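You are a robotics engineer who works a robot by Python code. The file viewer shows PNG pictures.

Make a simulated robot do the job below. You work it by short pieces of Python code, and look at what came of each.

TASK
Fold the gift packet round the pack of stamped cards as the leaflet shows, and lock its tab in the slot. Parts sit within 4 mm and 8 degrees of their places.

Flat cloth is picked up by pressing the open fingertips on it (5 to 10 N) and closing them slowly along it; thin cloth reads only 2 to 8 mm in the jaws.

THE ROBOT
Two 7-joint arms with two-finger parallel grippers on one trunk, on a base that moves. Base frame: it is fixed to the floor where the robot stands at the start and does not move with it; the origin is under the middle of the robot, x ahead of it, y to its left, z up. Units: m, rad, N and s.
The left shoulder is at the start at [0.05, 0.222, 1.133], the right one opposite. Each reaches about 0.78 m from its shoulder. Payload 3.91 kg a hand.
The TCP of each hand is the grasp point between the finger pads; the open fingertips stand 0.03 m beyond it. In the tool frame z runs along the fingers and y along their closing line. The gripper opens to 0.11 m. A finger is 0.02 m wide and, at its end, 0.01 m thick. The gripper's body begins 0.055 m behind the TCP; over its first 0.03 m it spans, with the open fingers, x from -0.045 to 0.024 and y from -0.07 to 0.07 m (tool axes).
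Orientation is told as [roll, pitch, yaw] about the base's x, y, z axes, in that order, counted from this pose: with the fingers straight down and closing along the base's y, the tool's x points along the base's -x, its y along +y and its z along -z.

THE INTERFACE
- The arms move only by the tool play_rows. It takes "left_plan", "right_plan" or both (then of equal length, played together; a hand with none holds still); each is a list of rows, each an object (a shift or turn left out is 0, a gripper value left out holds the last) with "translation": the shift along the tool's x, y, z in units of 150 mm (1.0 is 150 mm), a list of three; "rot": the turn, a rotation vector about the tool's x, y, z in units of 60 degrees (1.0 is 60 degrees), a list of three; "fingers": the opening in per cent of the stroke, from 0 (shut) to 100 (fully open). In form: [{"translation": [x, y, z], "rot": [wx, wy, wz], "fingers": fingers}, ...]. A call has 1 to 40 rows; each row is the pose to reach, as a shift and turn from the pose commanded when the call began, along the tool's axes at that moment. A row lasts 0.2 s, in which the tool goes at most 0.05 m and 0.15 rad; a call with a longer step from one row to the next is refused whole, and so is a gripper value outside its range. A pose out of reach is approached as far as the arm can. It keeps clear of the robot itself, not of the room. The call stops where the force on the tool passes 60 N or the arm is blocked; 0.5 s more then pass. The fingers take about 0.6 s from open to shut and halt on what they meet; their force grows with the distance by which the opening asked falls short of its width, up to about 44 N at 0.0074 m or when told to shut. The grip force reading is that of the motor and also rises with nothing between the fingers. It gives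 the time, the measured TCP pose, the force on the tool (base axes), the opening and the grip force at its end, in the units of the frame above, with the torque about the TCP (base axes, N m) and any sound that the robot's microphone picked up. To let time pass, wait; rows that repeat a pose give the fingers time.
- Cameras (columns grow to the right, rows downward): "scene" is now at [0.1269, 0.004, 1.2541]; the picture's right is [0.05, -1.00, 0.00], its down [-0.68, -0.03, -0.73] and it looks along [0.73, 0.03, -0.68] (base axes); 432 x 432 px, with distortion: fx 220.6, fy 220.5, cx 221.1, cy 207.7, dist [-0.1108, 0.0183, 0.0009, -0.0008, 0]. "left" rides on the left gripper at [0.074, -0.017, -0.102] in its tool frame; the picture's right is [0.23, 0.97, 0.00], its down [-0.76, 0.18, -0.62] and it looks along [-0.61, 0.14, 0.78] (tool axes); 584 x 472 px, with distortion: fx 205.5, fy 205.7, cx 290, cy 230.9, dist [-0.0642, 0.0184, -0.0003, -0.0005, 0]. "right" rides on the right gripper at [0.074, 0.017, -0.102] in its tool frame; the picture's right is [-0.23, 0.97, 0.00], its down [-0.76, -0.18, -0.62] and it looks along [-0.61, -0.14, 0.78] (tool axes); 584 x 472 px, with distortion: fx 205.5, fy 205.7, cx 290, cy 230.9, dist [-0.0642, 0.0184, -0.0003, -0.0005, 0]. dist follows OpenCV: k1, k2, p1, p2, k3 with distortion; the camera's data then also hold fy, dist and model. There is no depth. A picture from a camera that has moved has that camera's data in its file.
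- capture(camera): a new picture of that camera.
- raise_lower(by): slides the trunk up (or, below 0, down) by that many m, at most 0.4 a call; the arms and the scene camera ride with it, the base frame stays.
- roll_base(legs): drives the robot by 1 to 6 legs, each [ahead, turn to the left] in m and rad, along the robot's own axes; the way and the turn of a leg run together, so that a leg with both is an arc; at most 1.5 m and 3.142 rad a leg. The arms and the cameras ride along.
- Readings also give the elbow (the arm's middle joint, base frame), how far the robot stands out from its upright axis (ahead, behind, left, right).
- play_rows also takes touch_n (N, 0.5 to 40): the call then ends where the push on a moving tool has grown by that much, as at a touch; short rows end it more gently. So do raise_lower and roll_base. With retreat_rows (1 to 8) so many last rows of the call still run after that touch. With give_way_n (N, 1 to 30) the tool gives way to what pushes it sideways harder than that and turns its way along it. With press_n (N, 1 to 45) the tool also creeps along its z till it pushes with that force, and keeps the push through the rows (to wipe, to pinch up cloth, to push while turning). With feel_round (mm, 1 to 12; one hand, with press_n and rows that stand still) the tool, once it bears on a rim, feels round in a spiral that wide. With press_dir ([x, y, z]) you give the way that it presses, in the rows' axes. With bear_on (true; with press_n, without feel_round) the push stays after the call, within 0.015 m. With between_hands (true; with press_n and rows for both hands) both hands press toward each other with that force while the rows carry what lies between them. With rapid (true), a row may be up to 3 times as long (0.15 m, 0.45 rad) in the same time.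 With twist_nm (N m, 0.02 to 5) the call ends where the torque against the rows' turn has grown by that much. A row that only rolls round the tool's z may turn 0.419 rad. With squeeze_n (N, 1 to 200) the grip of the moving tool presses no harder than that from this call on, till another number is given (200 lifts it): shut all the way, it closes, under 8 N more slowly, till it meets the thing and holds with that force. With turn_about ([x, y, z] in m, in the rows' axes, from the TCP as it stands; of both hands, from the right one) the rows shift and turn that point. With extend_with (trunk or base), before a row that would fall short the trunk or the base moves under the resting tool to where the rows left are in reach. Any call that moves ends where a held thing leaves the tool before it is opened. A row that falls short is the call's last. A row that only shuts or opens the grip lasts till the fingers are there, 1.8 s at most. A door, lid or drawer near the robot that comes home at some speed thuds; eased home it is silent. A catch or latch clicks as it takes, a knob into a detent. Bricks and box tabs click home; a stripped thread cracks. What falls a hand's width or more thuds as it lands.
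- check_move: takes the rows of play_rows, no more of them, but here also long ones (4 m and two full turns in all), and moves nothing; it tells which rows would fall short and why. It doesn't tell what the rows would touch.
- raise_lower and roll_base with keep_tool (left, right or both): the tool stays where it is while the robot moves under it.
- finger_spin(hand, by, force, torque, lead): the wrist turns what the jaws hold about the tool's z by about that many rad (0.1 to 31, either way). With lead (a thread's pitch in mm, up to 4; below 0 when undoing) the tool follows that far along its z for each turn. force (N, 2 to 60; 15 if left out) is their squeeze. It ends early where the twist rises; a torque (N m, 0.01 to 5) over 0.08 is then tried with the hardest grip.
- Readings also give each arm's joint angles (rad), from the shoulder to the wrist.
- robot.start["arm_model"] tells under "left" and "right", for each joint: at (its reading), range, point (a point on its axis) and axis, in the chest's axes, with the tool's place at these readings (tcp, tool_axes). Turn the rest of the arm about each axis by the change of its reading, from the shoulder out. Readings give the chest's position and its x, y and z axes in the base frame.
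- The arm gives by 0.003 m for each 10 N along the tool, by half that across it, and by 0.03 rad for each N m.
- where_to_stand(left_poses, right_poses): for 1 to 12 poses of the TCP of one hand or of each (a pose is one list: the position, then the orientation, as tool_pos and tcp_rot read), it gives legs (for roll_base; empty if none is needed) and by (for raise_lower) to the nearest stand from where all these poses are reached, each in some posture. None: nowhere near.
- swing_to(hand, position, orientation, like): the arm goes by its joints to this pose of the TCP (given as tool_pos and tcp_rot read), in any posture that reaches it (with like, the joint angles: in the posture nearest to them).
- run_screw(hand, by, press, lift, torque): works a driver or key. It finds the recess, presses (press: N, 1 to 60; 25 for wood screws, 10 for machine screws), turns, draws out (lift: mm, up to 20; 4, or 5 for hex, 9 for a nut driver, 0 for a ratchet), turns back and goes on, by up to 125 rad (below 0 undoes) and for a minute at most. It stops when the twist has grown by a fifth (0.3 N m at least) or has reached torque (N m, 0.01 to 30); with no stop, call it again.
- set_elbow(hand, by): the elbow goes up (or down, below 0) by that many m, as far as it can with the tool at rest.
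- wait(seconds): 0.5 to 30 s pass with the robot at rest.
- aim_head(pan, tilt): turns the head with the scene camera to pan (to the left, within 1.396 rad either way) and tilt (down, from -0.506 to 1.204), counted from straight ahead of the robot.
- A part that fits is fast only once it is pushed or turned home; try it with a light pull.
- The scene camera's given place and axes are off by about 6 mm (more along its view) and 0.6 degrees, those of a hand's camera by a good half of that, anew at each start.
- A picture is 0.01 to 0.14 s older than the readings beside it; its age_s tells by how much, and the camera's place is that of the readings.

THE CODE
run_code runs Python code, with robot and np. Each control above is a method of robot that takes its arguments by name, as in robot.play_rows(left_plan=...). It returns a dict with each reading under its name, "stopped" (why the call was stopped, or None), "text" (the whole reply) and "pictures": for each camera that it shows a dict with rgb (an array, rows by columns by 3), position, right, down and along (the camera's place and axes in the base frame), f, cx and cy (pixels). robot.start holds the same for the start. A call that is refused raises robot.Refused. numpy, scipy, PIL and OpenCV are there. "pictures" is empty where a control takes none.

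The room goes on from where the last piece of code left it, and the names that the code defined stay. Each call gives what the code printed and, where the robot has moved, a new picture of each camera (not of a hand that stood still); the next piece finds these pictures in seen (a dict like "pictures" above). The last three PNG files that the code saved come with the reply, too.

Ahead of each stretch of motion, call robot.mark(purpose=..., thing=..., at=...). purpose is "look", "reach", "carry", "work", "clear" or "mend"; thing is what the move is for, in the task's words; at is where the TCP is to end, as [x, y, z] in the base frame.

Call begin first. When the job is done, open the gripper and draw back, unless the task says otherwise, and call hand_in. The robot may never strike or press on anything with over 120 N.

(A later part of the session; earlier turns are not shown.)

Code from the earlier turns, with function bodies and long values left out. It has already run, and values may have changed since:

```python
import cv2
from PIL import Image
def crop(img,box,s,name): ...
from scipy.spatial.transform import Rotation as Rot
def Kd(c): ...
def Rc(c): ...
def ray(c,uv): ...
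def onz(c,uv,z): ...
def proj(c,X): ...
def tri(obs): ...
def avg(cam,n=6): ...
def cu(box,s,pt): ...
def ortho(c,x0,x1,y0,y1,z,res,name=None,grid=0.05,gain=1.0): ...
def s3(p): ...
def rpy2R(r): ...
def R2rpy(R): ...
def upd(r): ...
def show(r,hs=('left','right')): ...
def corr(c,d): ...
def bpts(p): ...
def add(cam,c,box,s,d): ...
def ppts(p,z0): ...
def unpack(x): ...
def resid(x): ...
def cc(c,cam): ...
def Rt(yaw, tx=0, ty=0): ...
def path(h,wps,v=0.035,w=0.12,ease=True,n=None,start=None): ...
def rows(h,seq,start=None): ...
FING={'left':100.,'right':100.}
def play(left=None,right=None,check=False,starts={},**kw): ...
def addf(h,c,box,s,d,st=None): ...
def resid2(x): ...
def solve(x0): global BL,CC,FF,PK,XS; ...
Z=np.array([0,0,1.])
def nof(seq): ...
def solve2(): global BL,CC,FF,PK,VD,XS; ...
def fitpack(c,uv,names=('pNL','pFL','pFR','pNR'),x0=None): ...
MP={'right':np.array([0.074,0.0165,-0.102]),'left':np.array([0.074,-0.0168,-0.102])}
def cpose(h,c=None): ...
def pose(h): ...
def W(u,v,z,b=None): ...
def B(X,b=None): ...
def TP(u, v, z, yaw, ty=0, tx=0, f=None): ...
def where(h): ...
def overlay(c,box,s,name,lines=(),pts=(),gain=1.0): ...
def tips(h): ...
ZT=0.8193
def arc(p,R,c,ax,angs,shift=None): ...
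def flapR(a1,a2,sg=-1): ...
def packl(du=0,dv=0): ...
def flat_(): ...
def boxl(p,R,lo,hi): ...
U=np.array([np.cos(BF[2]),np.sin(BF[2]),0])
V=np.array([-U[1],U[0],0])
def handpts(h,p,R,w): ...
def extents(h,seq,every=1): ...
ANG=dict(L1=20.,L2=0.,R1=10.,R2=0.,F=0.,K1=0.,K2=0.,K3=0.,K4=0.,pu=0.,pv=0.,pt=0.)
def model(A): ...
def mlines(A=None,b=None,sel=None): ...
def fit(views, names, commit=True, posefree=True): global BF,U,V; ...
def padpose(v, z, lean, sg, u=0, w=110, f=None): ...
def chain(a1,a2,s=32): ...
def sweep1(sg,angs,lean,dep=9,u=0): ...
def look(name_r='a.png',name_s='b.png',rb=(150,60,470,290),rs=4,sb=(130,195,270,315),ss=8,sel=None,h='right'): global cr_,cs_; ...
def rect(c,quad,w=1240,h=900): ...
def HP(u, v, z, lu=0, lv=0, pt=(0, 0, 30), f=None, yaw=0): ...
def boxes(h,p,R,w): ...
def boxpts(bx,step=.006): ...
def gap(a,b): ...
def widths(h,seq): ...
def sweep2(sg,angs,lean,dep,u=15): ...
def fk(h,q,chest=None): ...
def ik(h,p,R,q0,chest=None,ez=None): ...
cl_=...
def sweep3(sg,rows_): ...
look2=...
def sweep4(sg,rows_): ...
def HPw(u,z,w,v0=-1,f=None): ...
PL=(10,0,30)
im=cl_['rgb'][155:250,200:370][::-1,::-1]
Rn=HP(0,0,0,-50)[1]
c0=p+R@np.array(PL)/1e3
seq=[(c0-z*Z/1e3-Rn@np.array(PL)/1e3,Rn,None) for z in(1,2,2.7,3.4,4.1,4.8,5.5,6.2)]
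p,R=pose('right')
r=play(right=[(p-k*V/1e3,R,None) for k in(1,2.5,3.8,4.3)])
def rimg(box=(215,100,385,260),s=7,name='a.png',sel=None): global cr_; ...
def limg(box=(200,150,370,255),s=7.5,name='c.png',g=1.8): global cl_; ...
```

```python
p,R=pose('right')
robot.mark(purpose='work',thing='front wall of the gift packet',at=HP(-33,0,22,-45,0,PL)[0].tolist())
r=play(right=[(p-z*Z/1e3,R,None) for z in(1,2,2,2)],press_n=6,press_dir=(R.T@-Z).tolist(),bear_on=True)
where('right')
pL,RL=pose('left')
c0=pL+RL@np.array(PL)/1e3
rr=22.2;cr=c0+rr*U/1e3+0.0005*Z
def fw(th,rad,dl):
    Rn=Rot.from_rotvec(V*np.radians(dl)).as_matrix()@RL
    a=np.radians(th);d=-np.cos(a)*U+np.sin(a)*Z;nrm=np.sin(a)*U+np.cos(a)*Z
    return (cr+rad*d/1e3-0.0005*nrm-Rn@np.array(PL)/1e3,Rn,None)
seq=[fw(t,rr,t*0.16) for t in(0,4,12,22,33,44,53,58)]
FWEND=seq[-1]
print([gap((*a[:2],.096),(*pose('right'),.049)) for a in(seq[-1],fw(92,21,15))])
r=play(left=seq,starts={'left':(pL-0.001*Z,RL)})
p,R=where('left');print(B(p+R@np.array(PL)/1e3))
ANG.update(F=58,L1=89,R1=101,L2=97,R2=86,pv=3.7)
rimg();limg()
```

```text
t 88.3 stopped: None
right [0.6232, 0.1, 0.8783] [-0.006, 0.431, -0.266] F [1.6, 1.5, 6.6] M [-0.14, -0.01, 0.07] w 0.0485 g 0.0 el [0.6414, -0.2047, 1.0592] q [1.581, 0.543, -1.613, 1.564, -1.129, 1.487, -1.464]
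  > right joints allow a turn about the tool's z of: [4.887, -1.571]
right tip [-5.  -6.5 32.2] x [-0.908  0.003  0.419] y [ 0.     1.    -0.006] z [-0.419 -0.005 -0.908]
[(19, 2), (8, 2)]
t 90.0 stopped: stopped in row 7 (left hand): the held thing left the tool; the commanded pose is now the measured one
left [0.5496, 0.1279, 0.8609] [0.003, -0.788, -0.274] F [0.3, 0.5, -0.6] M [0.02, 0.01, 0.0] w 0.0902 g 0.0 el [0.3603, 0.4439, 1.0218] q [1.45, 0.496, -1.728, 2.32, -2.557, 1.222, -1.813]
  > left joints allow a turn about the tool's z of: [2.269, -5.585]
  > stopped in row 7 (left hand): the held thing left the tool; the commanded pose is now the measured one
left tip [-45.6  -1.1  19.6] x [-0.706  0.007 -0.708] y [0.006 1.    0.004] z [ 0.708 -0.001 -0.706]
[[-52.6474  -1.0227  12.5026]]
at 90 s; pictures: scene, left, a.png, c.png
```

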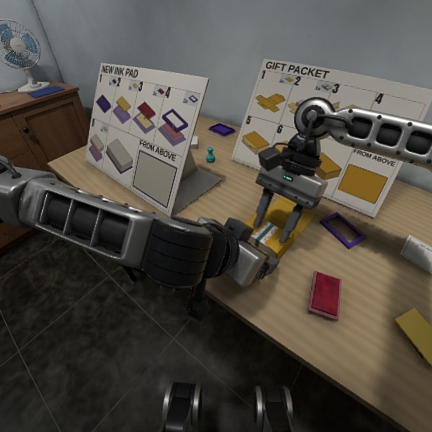

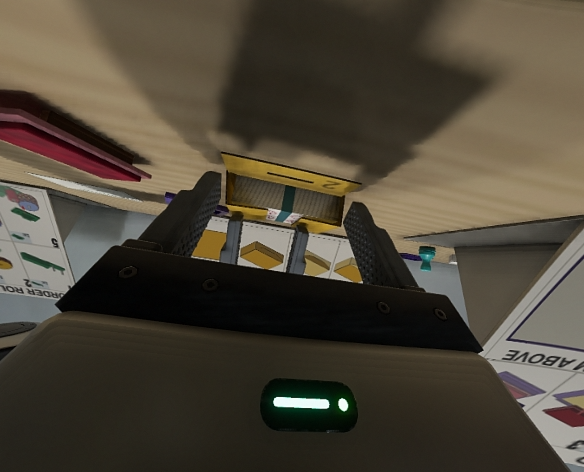

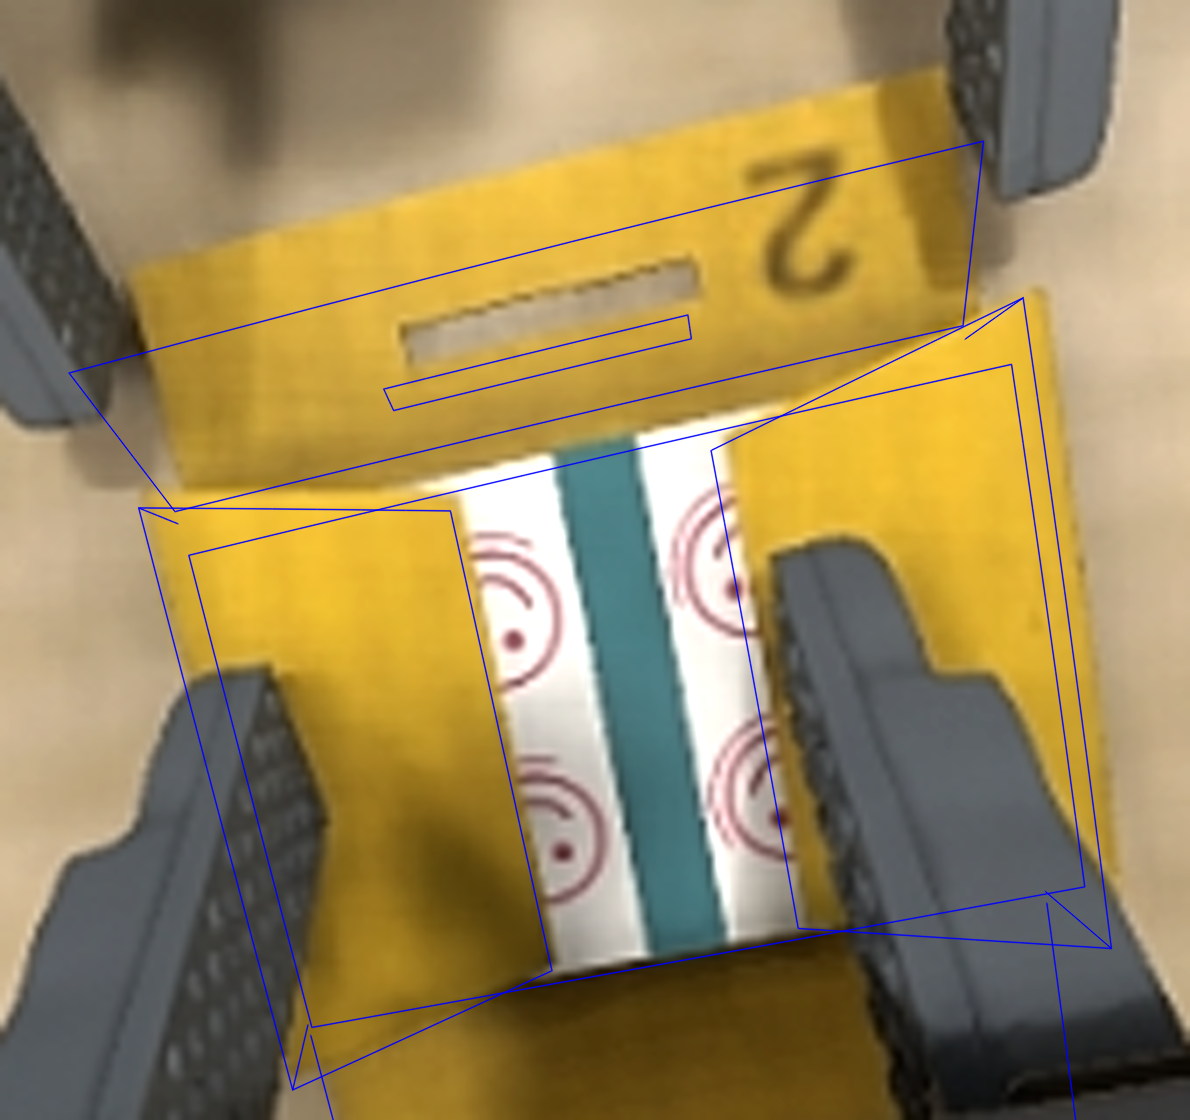

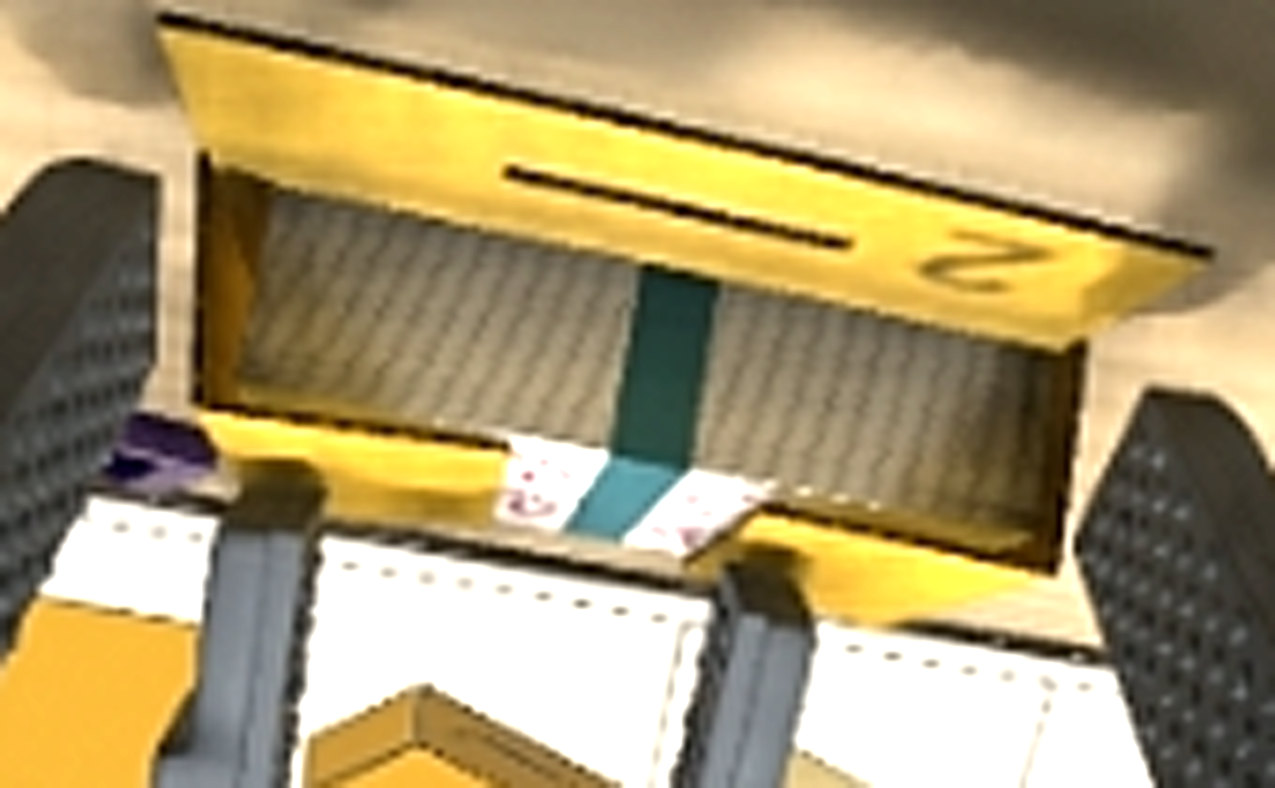

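```python
ANG.update(F=0)
fit([(cr_,(215,100),7,{'fR':(127,271),'s1R':(400,326),'s0R':(407,367),'s1L':(694,256),'s0L':(702,298),'wNR':(141,494),'tNR':(460,494),'tFR':(552,971),'wNL':(1043,286),'tNL':(724,433),'tFL':(808,926)})],['L1','L2','R1','R2'])
pR,RR=where('right');where('left')
ce=pR+RR@np.array([-.01,0,.03])
def leanR(d):
    Rn=Rot.from_rotvec(V*np.radians(d)).as_matrix()@RR
    return (ce-Rn@np.array([-.01,0,.03]),Rn,None)
def fw2(th,rad,lean,x=4.5):
    a=np.radians(th);return HP(-34.5-rad*np.cos(a),0,rad*np.sin(a),lean,0,(x,0,30))
for d in(10,15,20):
    print(d,[gap((*a[:2],.096),(*leanR(d)[:2],.0485)) for a in(fw2(0,21,0),fw2(25,21,4),fw2(50,21,0),fw2(50,21,-8))])
extents('right',[leanR(15)]);extents('left',[fw2(0,21,0),fw2(50,21,0),fw2(53,21,-8)])
```

```text
shift [-1.2  1.5  0. ] turn -0.5 {'L1': '89.0+-0.8', 'L2': '90.4+-2.8', 'R1': '99.4+-1.0', 'R2': '80.0+-3.5'} off [] rms 0.87
right tip [-4.6 -6.8 32.8] x [-0.907 -0.006  0.422] y [-0.009  1.    -0.005] z [-0.422 -0.008 -0.907]
left tip [-44.3  -3.   19.6] x [-0.706  0.    -0.708] y [-0.003  1.     0.004] z [ 0.708  0.005 -0.706]
10 [(0, 7), (0, 7), (0, 7), (5, 7)]
15 [(3, 7), (0, 7), (0, 7), (19, 7)]
20 [(17, 7), (3, 7), (10, 7), (27, 2)]
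0 fing u-11..59 v-48..36 z28 | body u31..116 v-78..66 z71 | cam u11..39 v-5..26 z180 | wrist u51..187 v-60..50 z112
0 fing u-61..-41 v-62..62 z0 | body u-77..-5 v-72..72 z85 | cam u-151..-112 v-34..-3 z123 | wrist u-106..4 v-55..55 z140
1 fing u-53..-33 v-62..62 z16 | body u-69..3 v-72..72 z101 | cam u-144..-104 v-34..-3 z139 | wrist u-98..12 v-55..55 z156
2 fing u-64..-33 v-62..62 z16 | body u-87..-9 v-72..72 z98 | cam u-162..-122 v-34..-3 z127 | wrist u-128..-16 v-55..55 z149
at 90 s; pictures: none, as the robot has not moved
```

```python
FING['left']=82.
seqR=[leanR(d) for d in(2,7,13,18,20.5,21)]
seqL=[(a,b,98.) for a,b,f in path('left',[HP(-53,0,13,-22),HP(-53.5,0,4,0)],v=0.02,w=0.115)]
n=len(seqL);seqR+=[seqR[-1]]*(n-len(seqR))
print([gap(a,b)[0] for a,b in zip(widths('left',seqL),widths('right',seqR))])
r=play(left=seqL,right=seqR,check=True)
if 'short' not in r['text']:
    robot.mark(purpose='mend',thing='front wall of the gift packet',at=HP(-53.5,0,0,0)[0].tolist())
    r=play(left=seqL,right=seqR)
    where('left');where('right')
    look2(lb=(150,110,450,290),ls=4.2,rb=(150,80,480,290),rs=3.8)
```

```text
[31, 34, 38, 42, 44, 42, 40, 30, 22]
every row is in reach
t 92.3 stopped: None
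left [0.5615, 0.1273, 0.8533] [-0.003, 0.003, -0.269] F [-0.3, -0.4, -0.4] M [0.0, -0.02, -0.03] w 0.1083 g 0.1 el [0.4202, 0.3785, 1.0626] q [1.592, 0.199, -1.641, 1.731, -1.557, 1.501, -2.297]
right [0.6318, 0.0968, 0.8755] [-0.002, 0.81, -0.267] F [-0.5, 0.3, 6.2] M [-0.12, 0.13, -0.05] w 0.049 g 0.1 el [0.6394, -0.198, 1.0245] q [1.435, 0.527, -1.524, 1.3, -0.876, 1.62, -1.688]
  > left joints allow a turn about the tool's z of: [0.698, -5.236]
  > right joints allow a turn about the tool's z of: [5.236, -1.396]
left tip [-56.2  -0.2   3.3] x [-1.    -0.003  0.002] y [-0.003  1.    -0.002] z [-0.002 -0.002 -1.   ]
right tip [-3.2 -7.9 35.1] x [-0.691 -0.005  0.723] y [-0.008  1.    -0.001] z [-0.723 -0.007 -0.691]
at 92 s; pictures: scene, right, left, a.png, c.png
```

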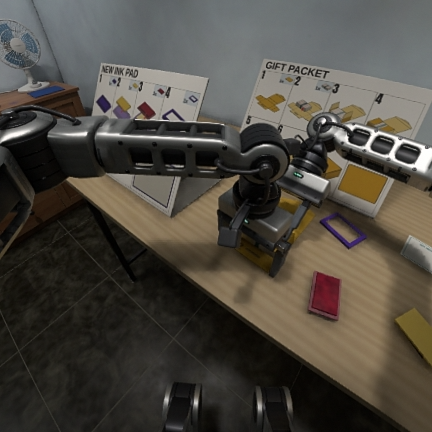

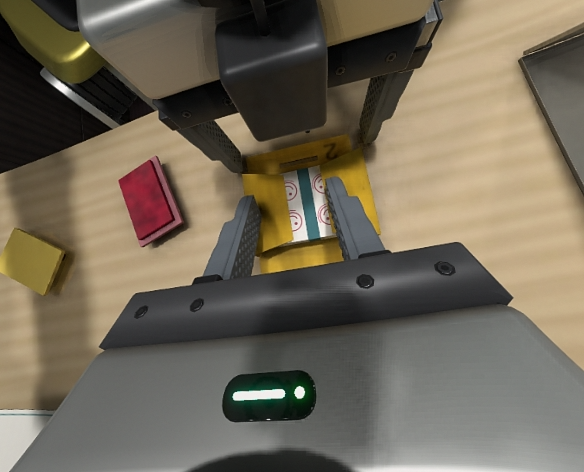

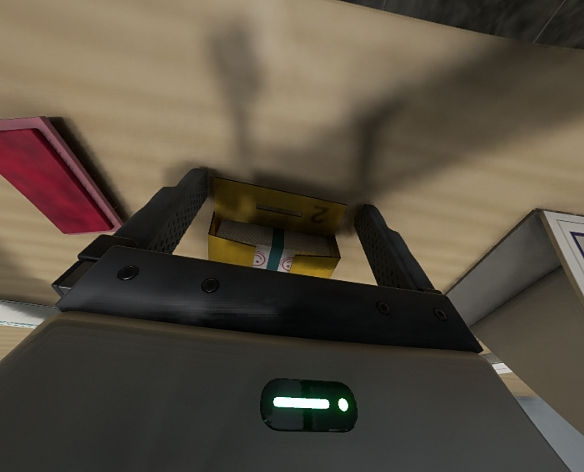

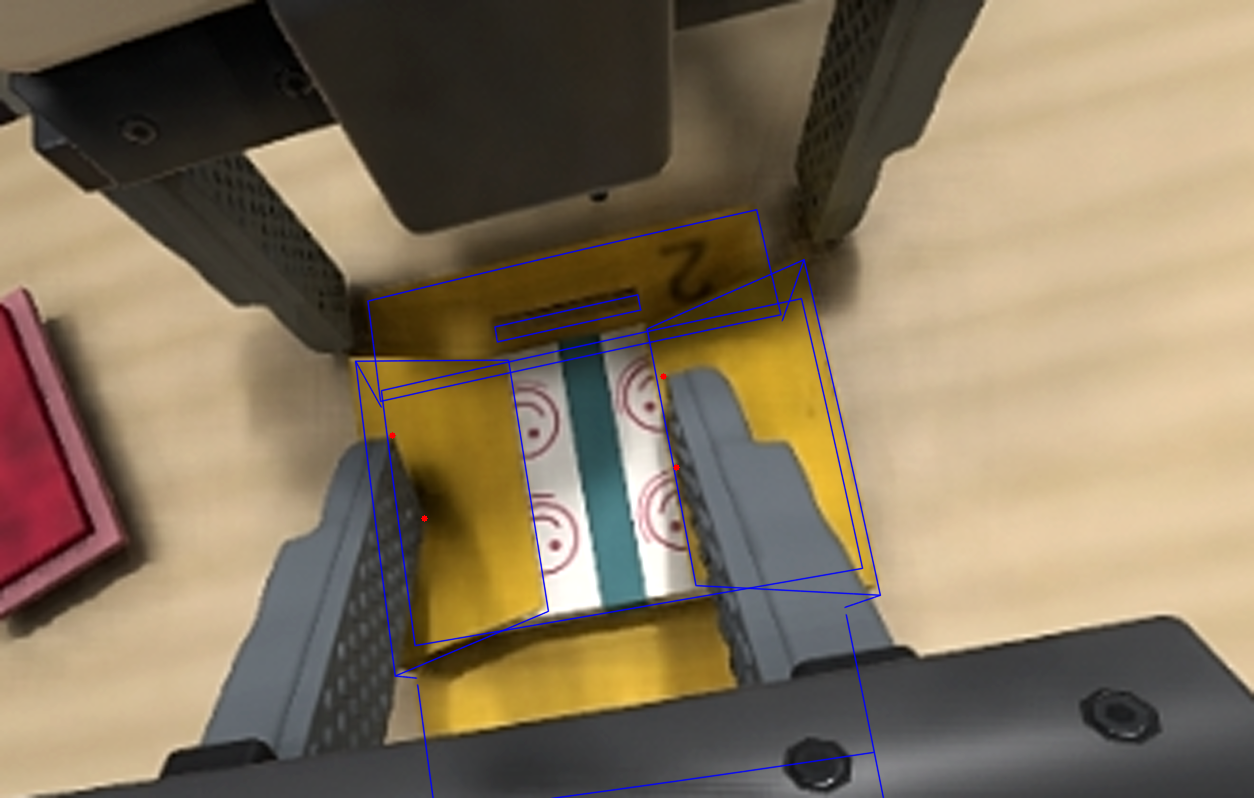

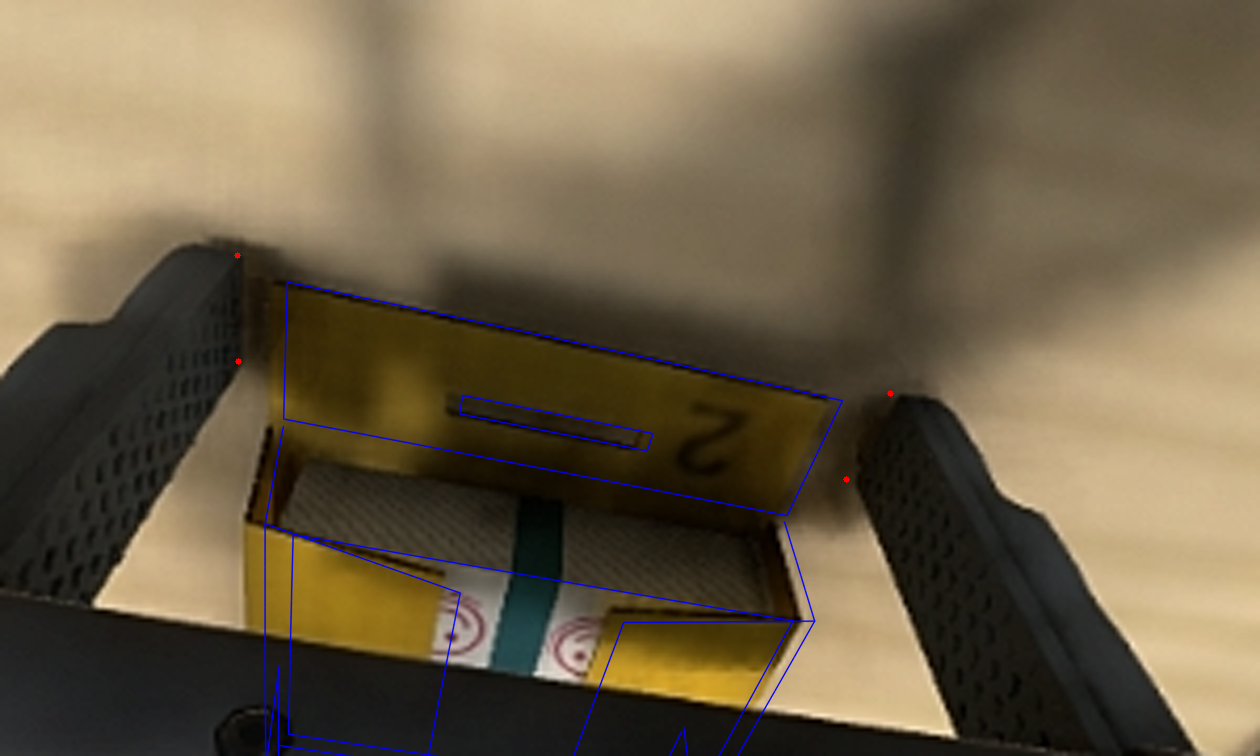

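```python
MP['left'][1]=-0.0183
p,R=pose('left')
Rn=HP(0,0,0,0)[1]
q=p-0.0033*V+0.002*U
seq=[(q-z*Z/1e3,Rn,None) for z in(1,2,2.7,3.4,4.1,4.8,5.5,6.2,6.9)]
r=play(left=seq,touch_n=4)
p,R=where('left')
if r['stopped']:
    q=p-0.0018*Z
    r=play(left=[(q,R,None),(q,R,None),(q,R,80.),(q,R,None),(q,R,None)],squeeze_n=13);FING['left']=80.
    p,R=where('left')
    look2(lb=(150,110,450,290),ls=4.2,rb=(150,80,480,290),rs=3.8)
```

```text
t 94.3 stopped: stopped in row 7 (left hand): the force on the tool changed by as much as was asked; the commanded pose now lies on the row's line, as far along as the tool got
left [0.5635, 0.1237, 0.8503] [0.002, -0.005, -0.273] F [-0.5, 0.2, 0.8] M [0.0, -0.01, 0.0] w 0.1083 g 0.1 el [0.4196, 0.3749, 1.0608] q [1.587, 0.187, -1.646, 1.726, -1.569, 1.496, -2.295]
  > left joints allow a turn about the tool's z of: [0.698, -5.236]
  > stopped in row 7 (left hand): the force on the tool changed by as much as was asked; the commanded pose now lies on the row's line, as far along as the tool got
left tip [-52.8  -1.    0.5] x [-1.     0.001 -0.003] y [0.001 1.    0.002] z [ 0.003  0.002 -1.   ]
t 96.1 stopped: None
left [0.5634, 0.1235, 0.8502] [0.0, -0.005, -0.275] F [-0.1, 0.6, 4.9] M [-0.01, 0.07, -0.03] w 0.0953 g 9.6 el [0.4204, 0.3732, 1.0596] q [1.587, 0.187, -1.646, 1.726, -1.571, 1.494, -2.295]
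  > left joints allow a turn about the tool's z of: [0.698, -5.236]
left tip [-52.3  -1.7  -0.1] x [-1.     0.002 -0.006] y [ 0.002  1.    -0.   ] z [ 0.006 -0.    -1.   ]
at 96 s; pictures: scene, left, a.png, c.png
```

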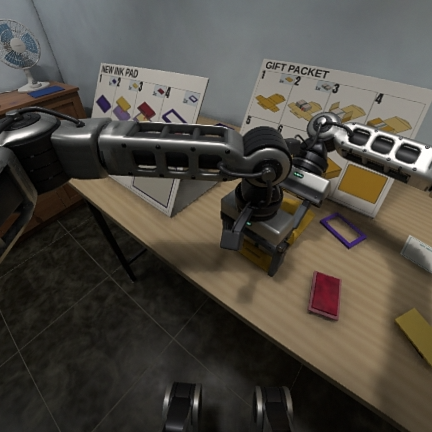

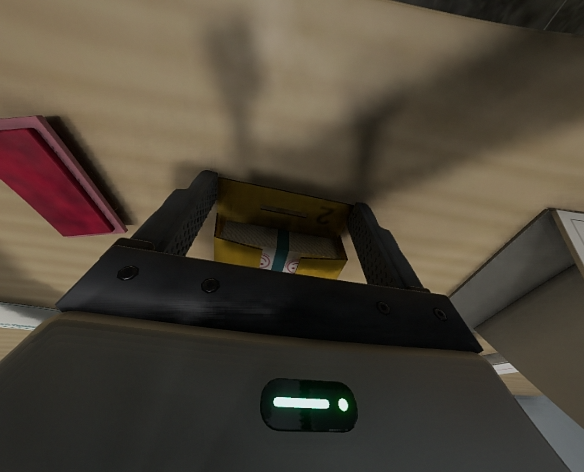

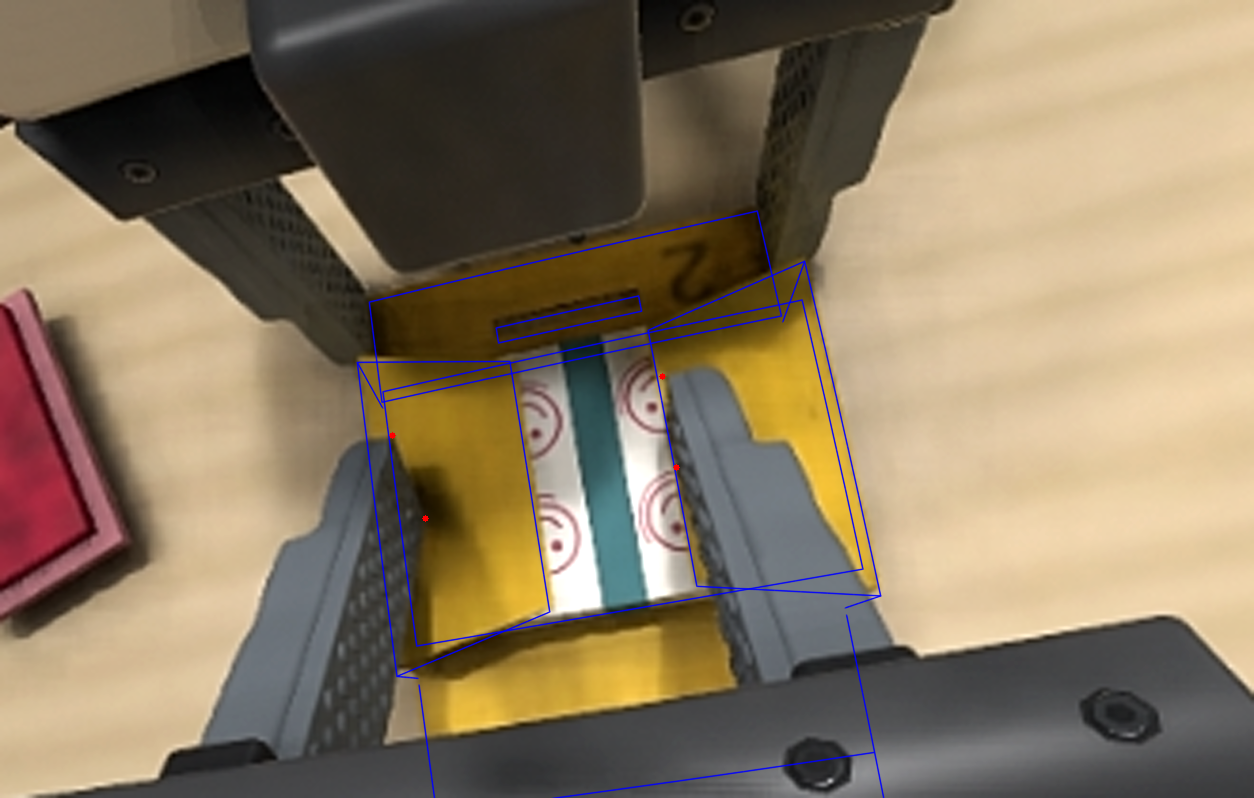

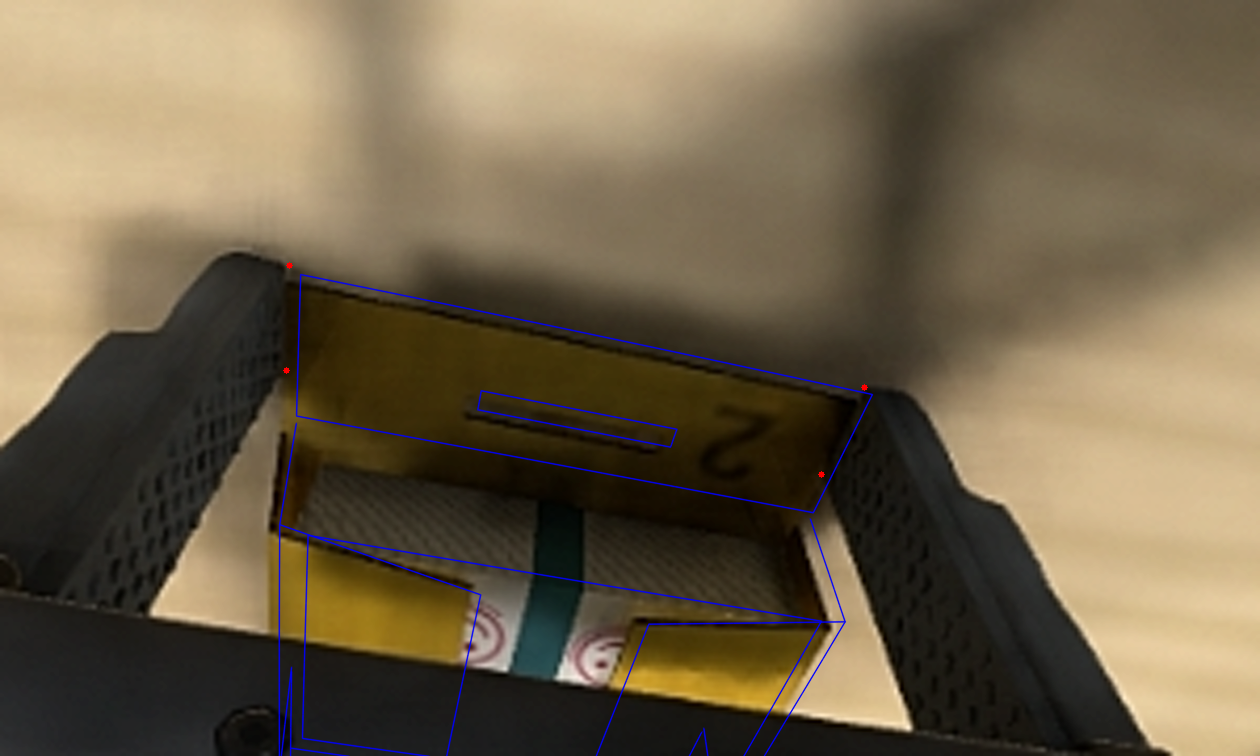

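```python
pL,RL=pose('left')
PP=np.array([1.5,0,30])/1e3
c0=pL+RL@PP;rr=21.0;cr=c0+rr*U/1e3+0.0005*Z
def fw3(th):
    a=np.radians(th);d=-np.cos(a)*U+np.sin(a)*Z;nrm=np.sin(a)*U+np.cos(a)*Z
    return (cr+rr*d/1e3-0.0005*nrm-RL@PP,RL,None)
seq=[fw3(t) for t in(1,6,15,26,37,46,52,54)]
robot.mark(purpose='work',thing='front wall of the gift packet',at=seq[-1][0].tolist())
r=play(left=seq,starts={'left':(pL-0.0012*Z,RL)});show(r,['right'])
where('left');ANG.update(F=54)
look2(lb=(150,110,450,290),ls=4.2,rb=(150,80,480,290),rs=3.8)
```

```text
t 97.7 stopped: stopped in row 6 (left hand): the held thing left the tool; the commanded pose is now the measured one
left [0.5667, 0.1225, 0.8603] [-0.002, -0.005, -0.275] F [0.2, 0.0, -0.8] M [-0.01, 0.0, -0.02] w 0.0903 g 0.0 el [0.4217, 0.3744, 1.0678] q [1.6, 0.183, -1.63, 1.719, -1.552, 1.51, -2.3]
  > left joints allow a turn about the tool's z of: [0.698, -5.236]
  > stopped in row 6 (left hand): the held thing left the tool; the commanded pose is now the measured one
t 97.7 stopped: stopped in row 6 (left hand): the held thing left the tool; the commanded pose is now the measured one
right [0.6325, 0.0964, 0.8765] [-0.003, 0.807, -0.267] F [-0.1, -0.1, 0.4] M [0.0, 0.0, 0.02] w 0.0488 g 0.2 el [0.6403, -0.1998, 1.0212] q [1.436, 0.527, -1.522, 1.3, -0.876, 1.621, -1.686]
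  > left joints allow a turn about the tool's z of: [0.698, -5.236]
  > stopped in row 6 (left hand): the held thing left the tool; the commanded pose is now the measured one
left tip [-50.6  -1.9   9.4] x [-1.     0.004 -0.005] y [ 0.004  1.    -0.002] z [ 0.005 -0.002 -1.   ]
at 98 s; pictures: scene, left, a.png, c.png
```

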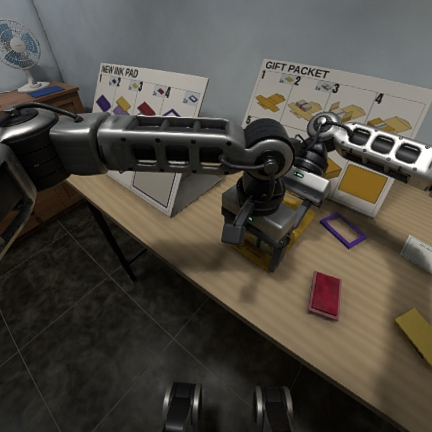

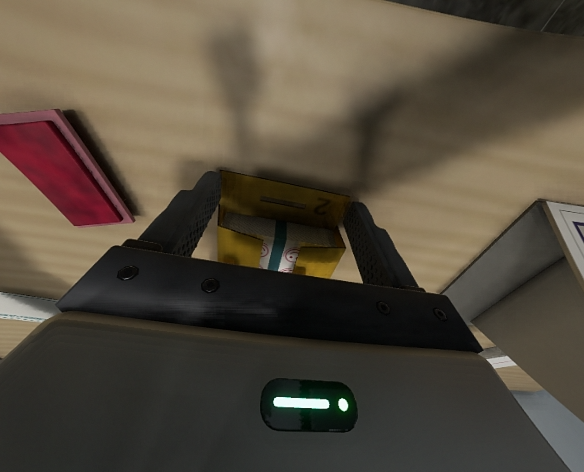

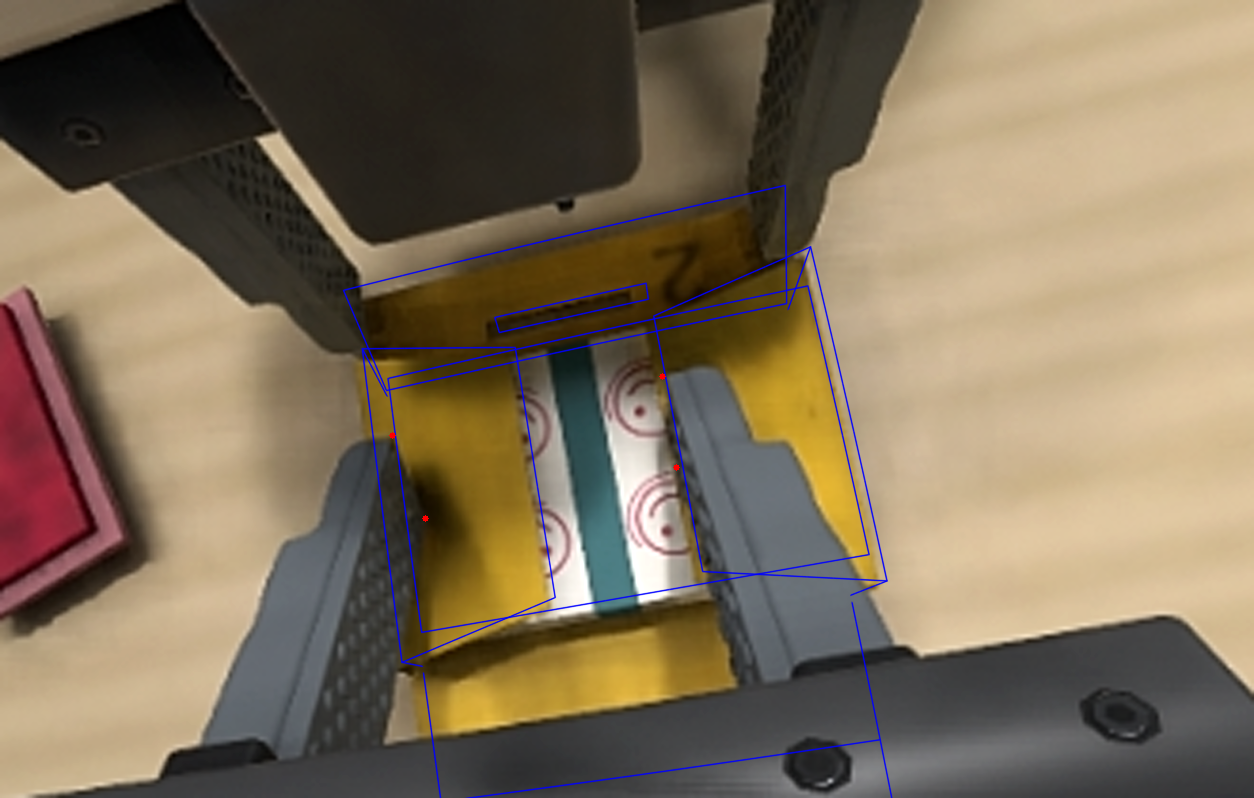

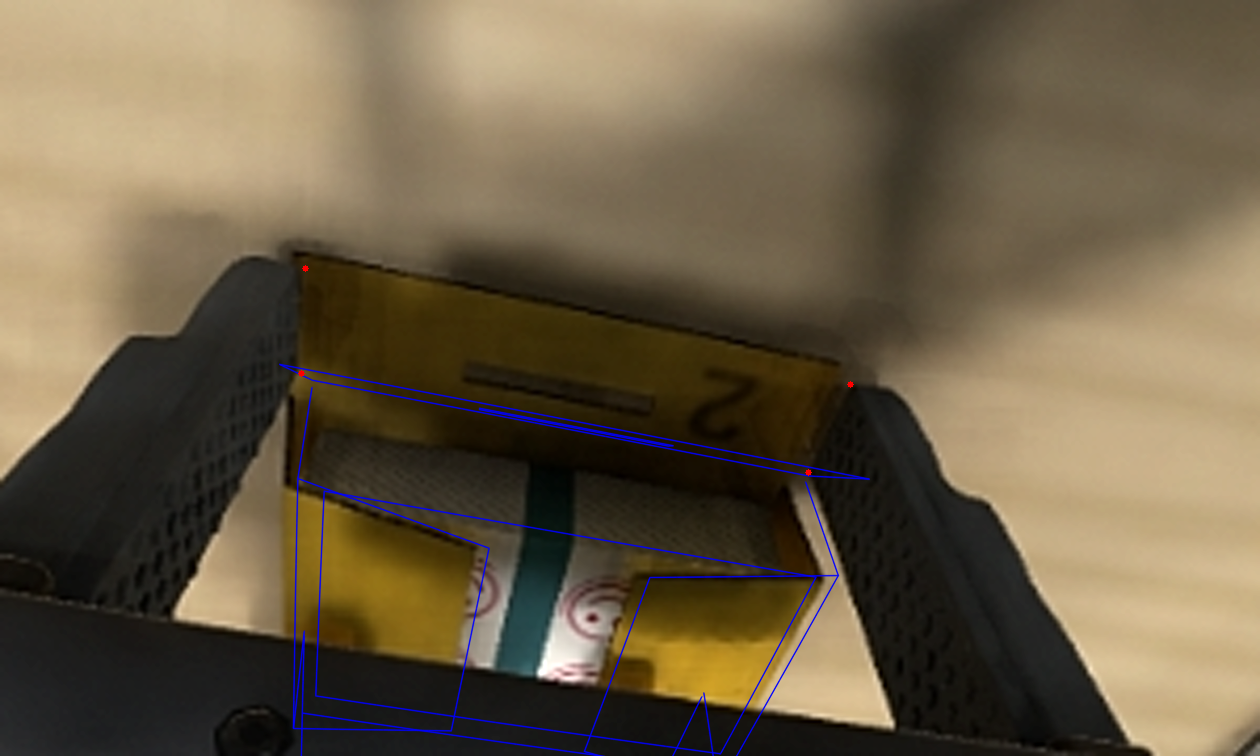

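```python
ANG.update(F=0)
crop(cl_['rgb'],(205,155,370,285),7.5,'c.png');im=np.array(Image.open('c.png')).astype(float);Image.fromarray(np.clip(255*(im/255)**0.6*1.2,0,255).astype(np.uint8)).save('c.png')
crop(cr_['rgb'],(225,115,395,270),7,'a.png');im=np.array(Image.open('a.png')).astype(float);Image.fromarray(np.clip(255*(im/255)**0.7,0,255).astype(np.uint8)).save('a.png')
```

```text
at 98 s; pictures: c.png, a.png
```

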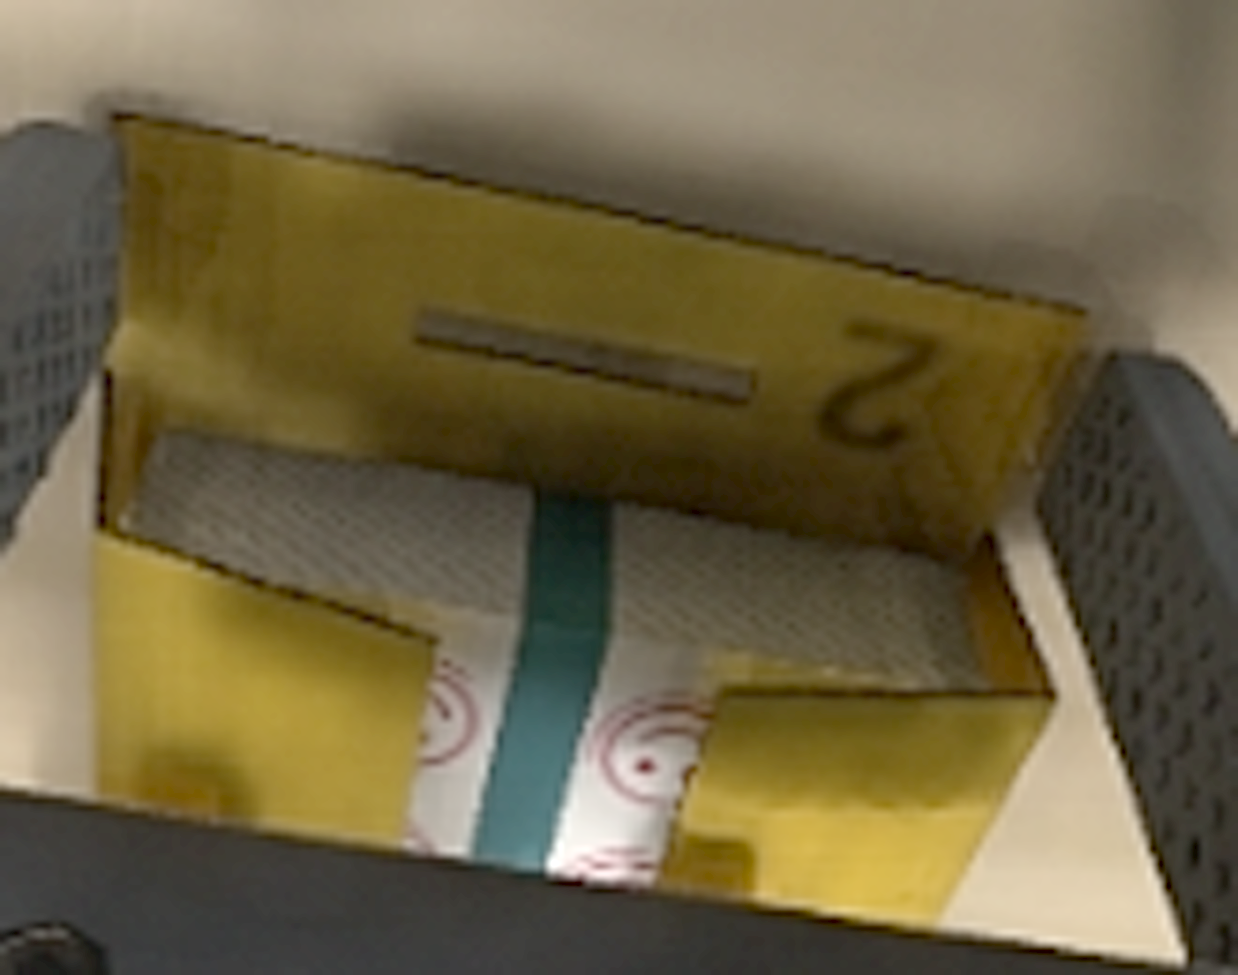

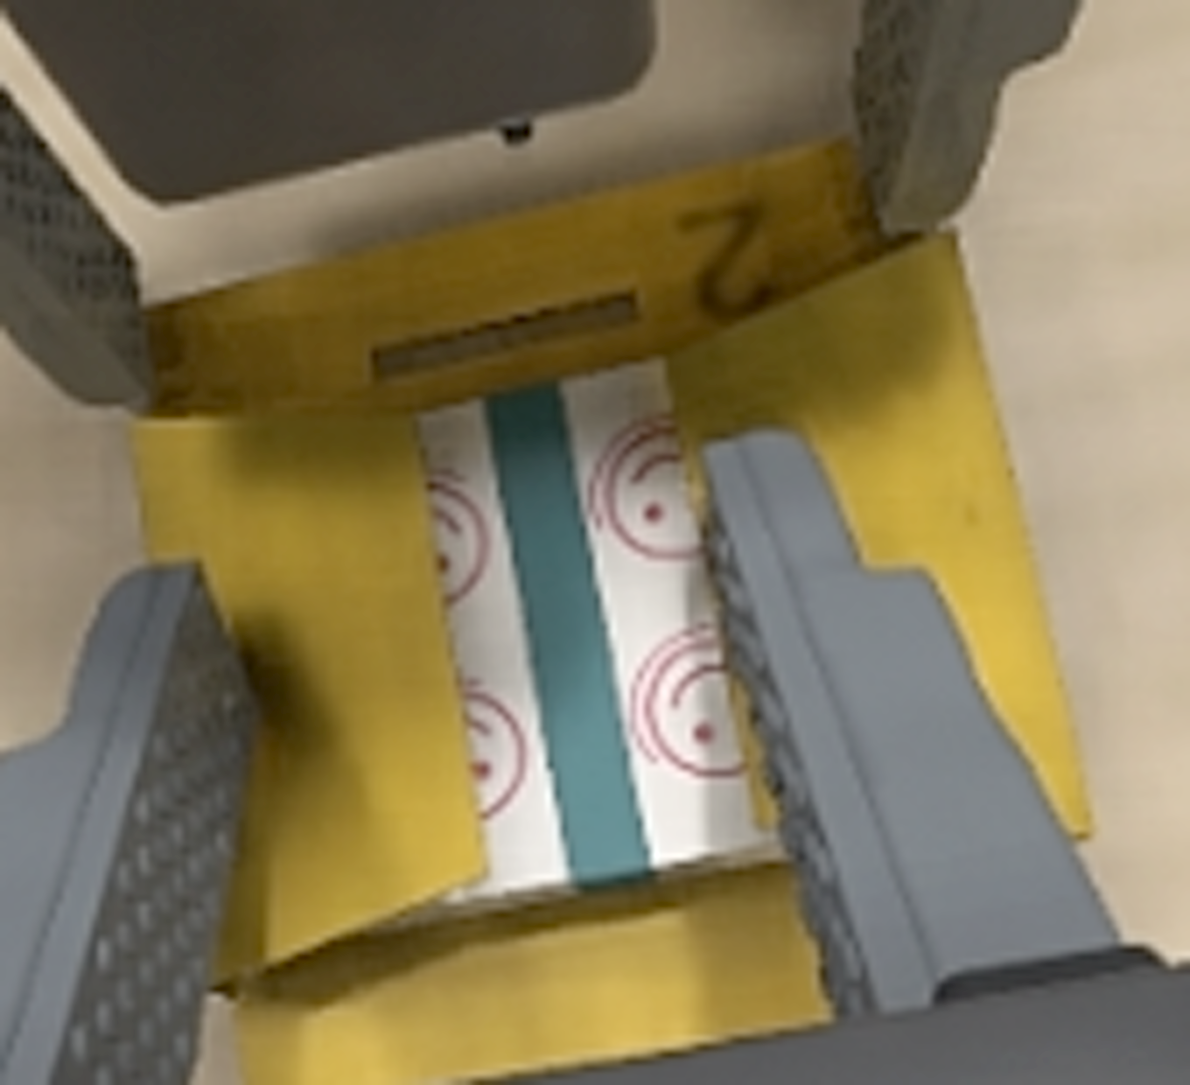

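```python
_model0=model
def model(A):
    D=_model0(A);c,s=np.cos(np.radians(A['pt'])),np.sin(np.radians(A['pt']))
    for n,sg in(('L',1),('R',-1)):
        for m,su in(('N',-1),('F',1)):
            u,v=su*27.6,sg*4.2;D['g'+m+n]=(A['pu']+c*u-s*v,A['pv']+s*u+c*v,22.8);D['j'+m+n]=(A['pu']+c*u-s*v,A['pv']+s*u+c*v,.8)
    return D
fit([(cl_,(205,155),7.5,{'fR':(112,116),'fL':(1088,316),'s1R':(419,308),'s0R':(413,341),'s1L':(756,371),'s0L':(750,403),'bNR':(107,370),'bNL':(990,536),'wNR':(101,531),'wNL':(1054,694),'tNR':(437,641),'tNL':(720,693),'jNR':(535,487),'jNL':(613,500),'gNR':(523,620),'gNL':(609,634),'qNR':(162,428)}),
     (cr_,(225,115),7,{'s1R':(371,349),'s0R':(376,379),'s1L':(635,291),'s0L':(640,320),'wNR':(132,423),'tNR':(416,418),'tFR':(487,876),'wNL':(953,229),'wFL':(1094,836),'tNL':(664,355),'tFL':(759,828),'gNR':(483,398),'gNL':(560,383),'gFR':(571,878),'gFL':(651,866)})],['L1','L2','R1','R2','F','pu','pv','pt'])
where('left');where('right');
```

```text
shift [ 2.  -3.4  0. ] turn 0.5 {'L1': '85.9+-0.6', 'L2': '95.6+-1.2', 'R1': '103.1+-0.6', 'R2': '79.0+-1.1', 'F': '2.4+-1.3', 'pu': '0.0+-0.2', 'pv': '2.2+-0.2', 'pt': '0.5+-0.4'} off [[-0.4, 0.4, -0.1]] rms 0.63
left tip [-52.6   1.9   9.4] x [-1.     0.012 -0.005] y [ 0.012  1.    -0.002] z [ 0.005 -0.003 -1.   ]
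right tip [-2.9 -6.2 35.2] x [-0.692  0.001  0.722] y [-0.002  1.    -0.002] z [-0.722 -0.003 -0.692]
at 98 s; pictures: none, as the robot has not moved
```

```python
PF=(-10,0,30)
FING['left']=82.
seq=path('left',[HP(-41,0.5,11,-9,0,PF,f=98),HP(-30,0.5,11.5,-20,0,PF,f=98),HP(-18,0.5,11.5,-25,0,PF,f=98)],v=0.008,w=0.09)
seq=[(a,b,98.) for a,b,f in seq];seq+=[(seq[-1][0],seq[-1][1],None),(seq[-1][0],seq[-1][1],89.5)]
pr=(*pose('right'),.049)
print([gap(a,pr) for a in widths('left',seq)]);extents('left',seq,2)
robot.mark(purpose='mend',thing='side walls of the gift packet',at=seq[-1][0].tolist())
r=play(left=seq);where('left')
look2(lb=(150,110,450,290),ls=4.2,rb=(150,80,480,290),rs=3.8)
```

```text
[(27, 7), (36, 2), (37, 2), (35, 2), (33, 2), (29, 2), (25, 2), (23, 2), (23, 2), (21, 2)]
0 fing u-66..-42 v-70..74 z9 | body u-84..-9 v-71..74 z93 | cam u-158..-118 v-33..-2 z130 | wrist u-114..-5 v-53..57 z148
2 fing u-74..-41 v-71..72 z8 | body u-98..-19 v-72..72 z89 | cam u-173..-133 v-35..-4 z117 | wrist u-140..-27 v-55..55 z140
4 fing u-78..-33 v-71..72 z5 | body u-108..-24 v-72..72 z82 | cam u-182..-142 v-35..-4 z100 | wrist u-161..-40 v-55..55 z128
6 fing u-74..-21 v-71..72 z3 | body u-109..-23 v-72..72 z75 | cam u-180..-142 v-35..-4 z86 | wrist u-170..-44 v-55..56 z116
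8 fing u-72..-18 v-71..72 z3 | body u-108..-21 v-72..72 z73 | cam u-179..-141 v-35..-4 z83 | wrist u-170..-44 v-55..55 z114
9 fing u-72..-18 v-67..68 z3 | body u-108..-21 v-72..72 z73 | cam u-179..-141 v-35..-4 z83 | wrist u-170..-44 v-55..55 z114
t 100.2 stopped: None
left [0.5779, 0.1187, 0.8538] [0.004, -0.436, -0.268] F [0.2, -0.3, 1.1] M [0.01, 0.02, 0.04] w 0.0989 g 0.1 el [0.3992, 0.4075, 1.0573] q [1.567, 0.321, -1.676, 2.009, -2.007, 1.258, -2.056]
  > left joints allow a turn about the tool's z of: [1.047, -5.76]
left tip [-25.8   1.8   7.3] x [-0.907  0.004 -0.422] y [0.002 1.    0.005] z [ 0.422  0.003 -0.907]
at 100 s; pictures: scene, left, a.png, c.png
```

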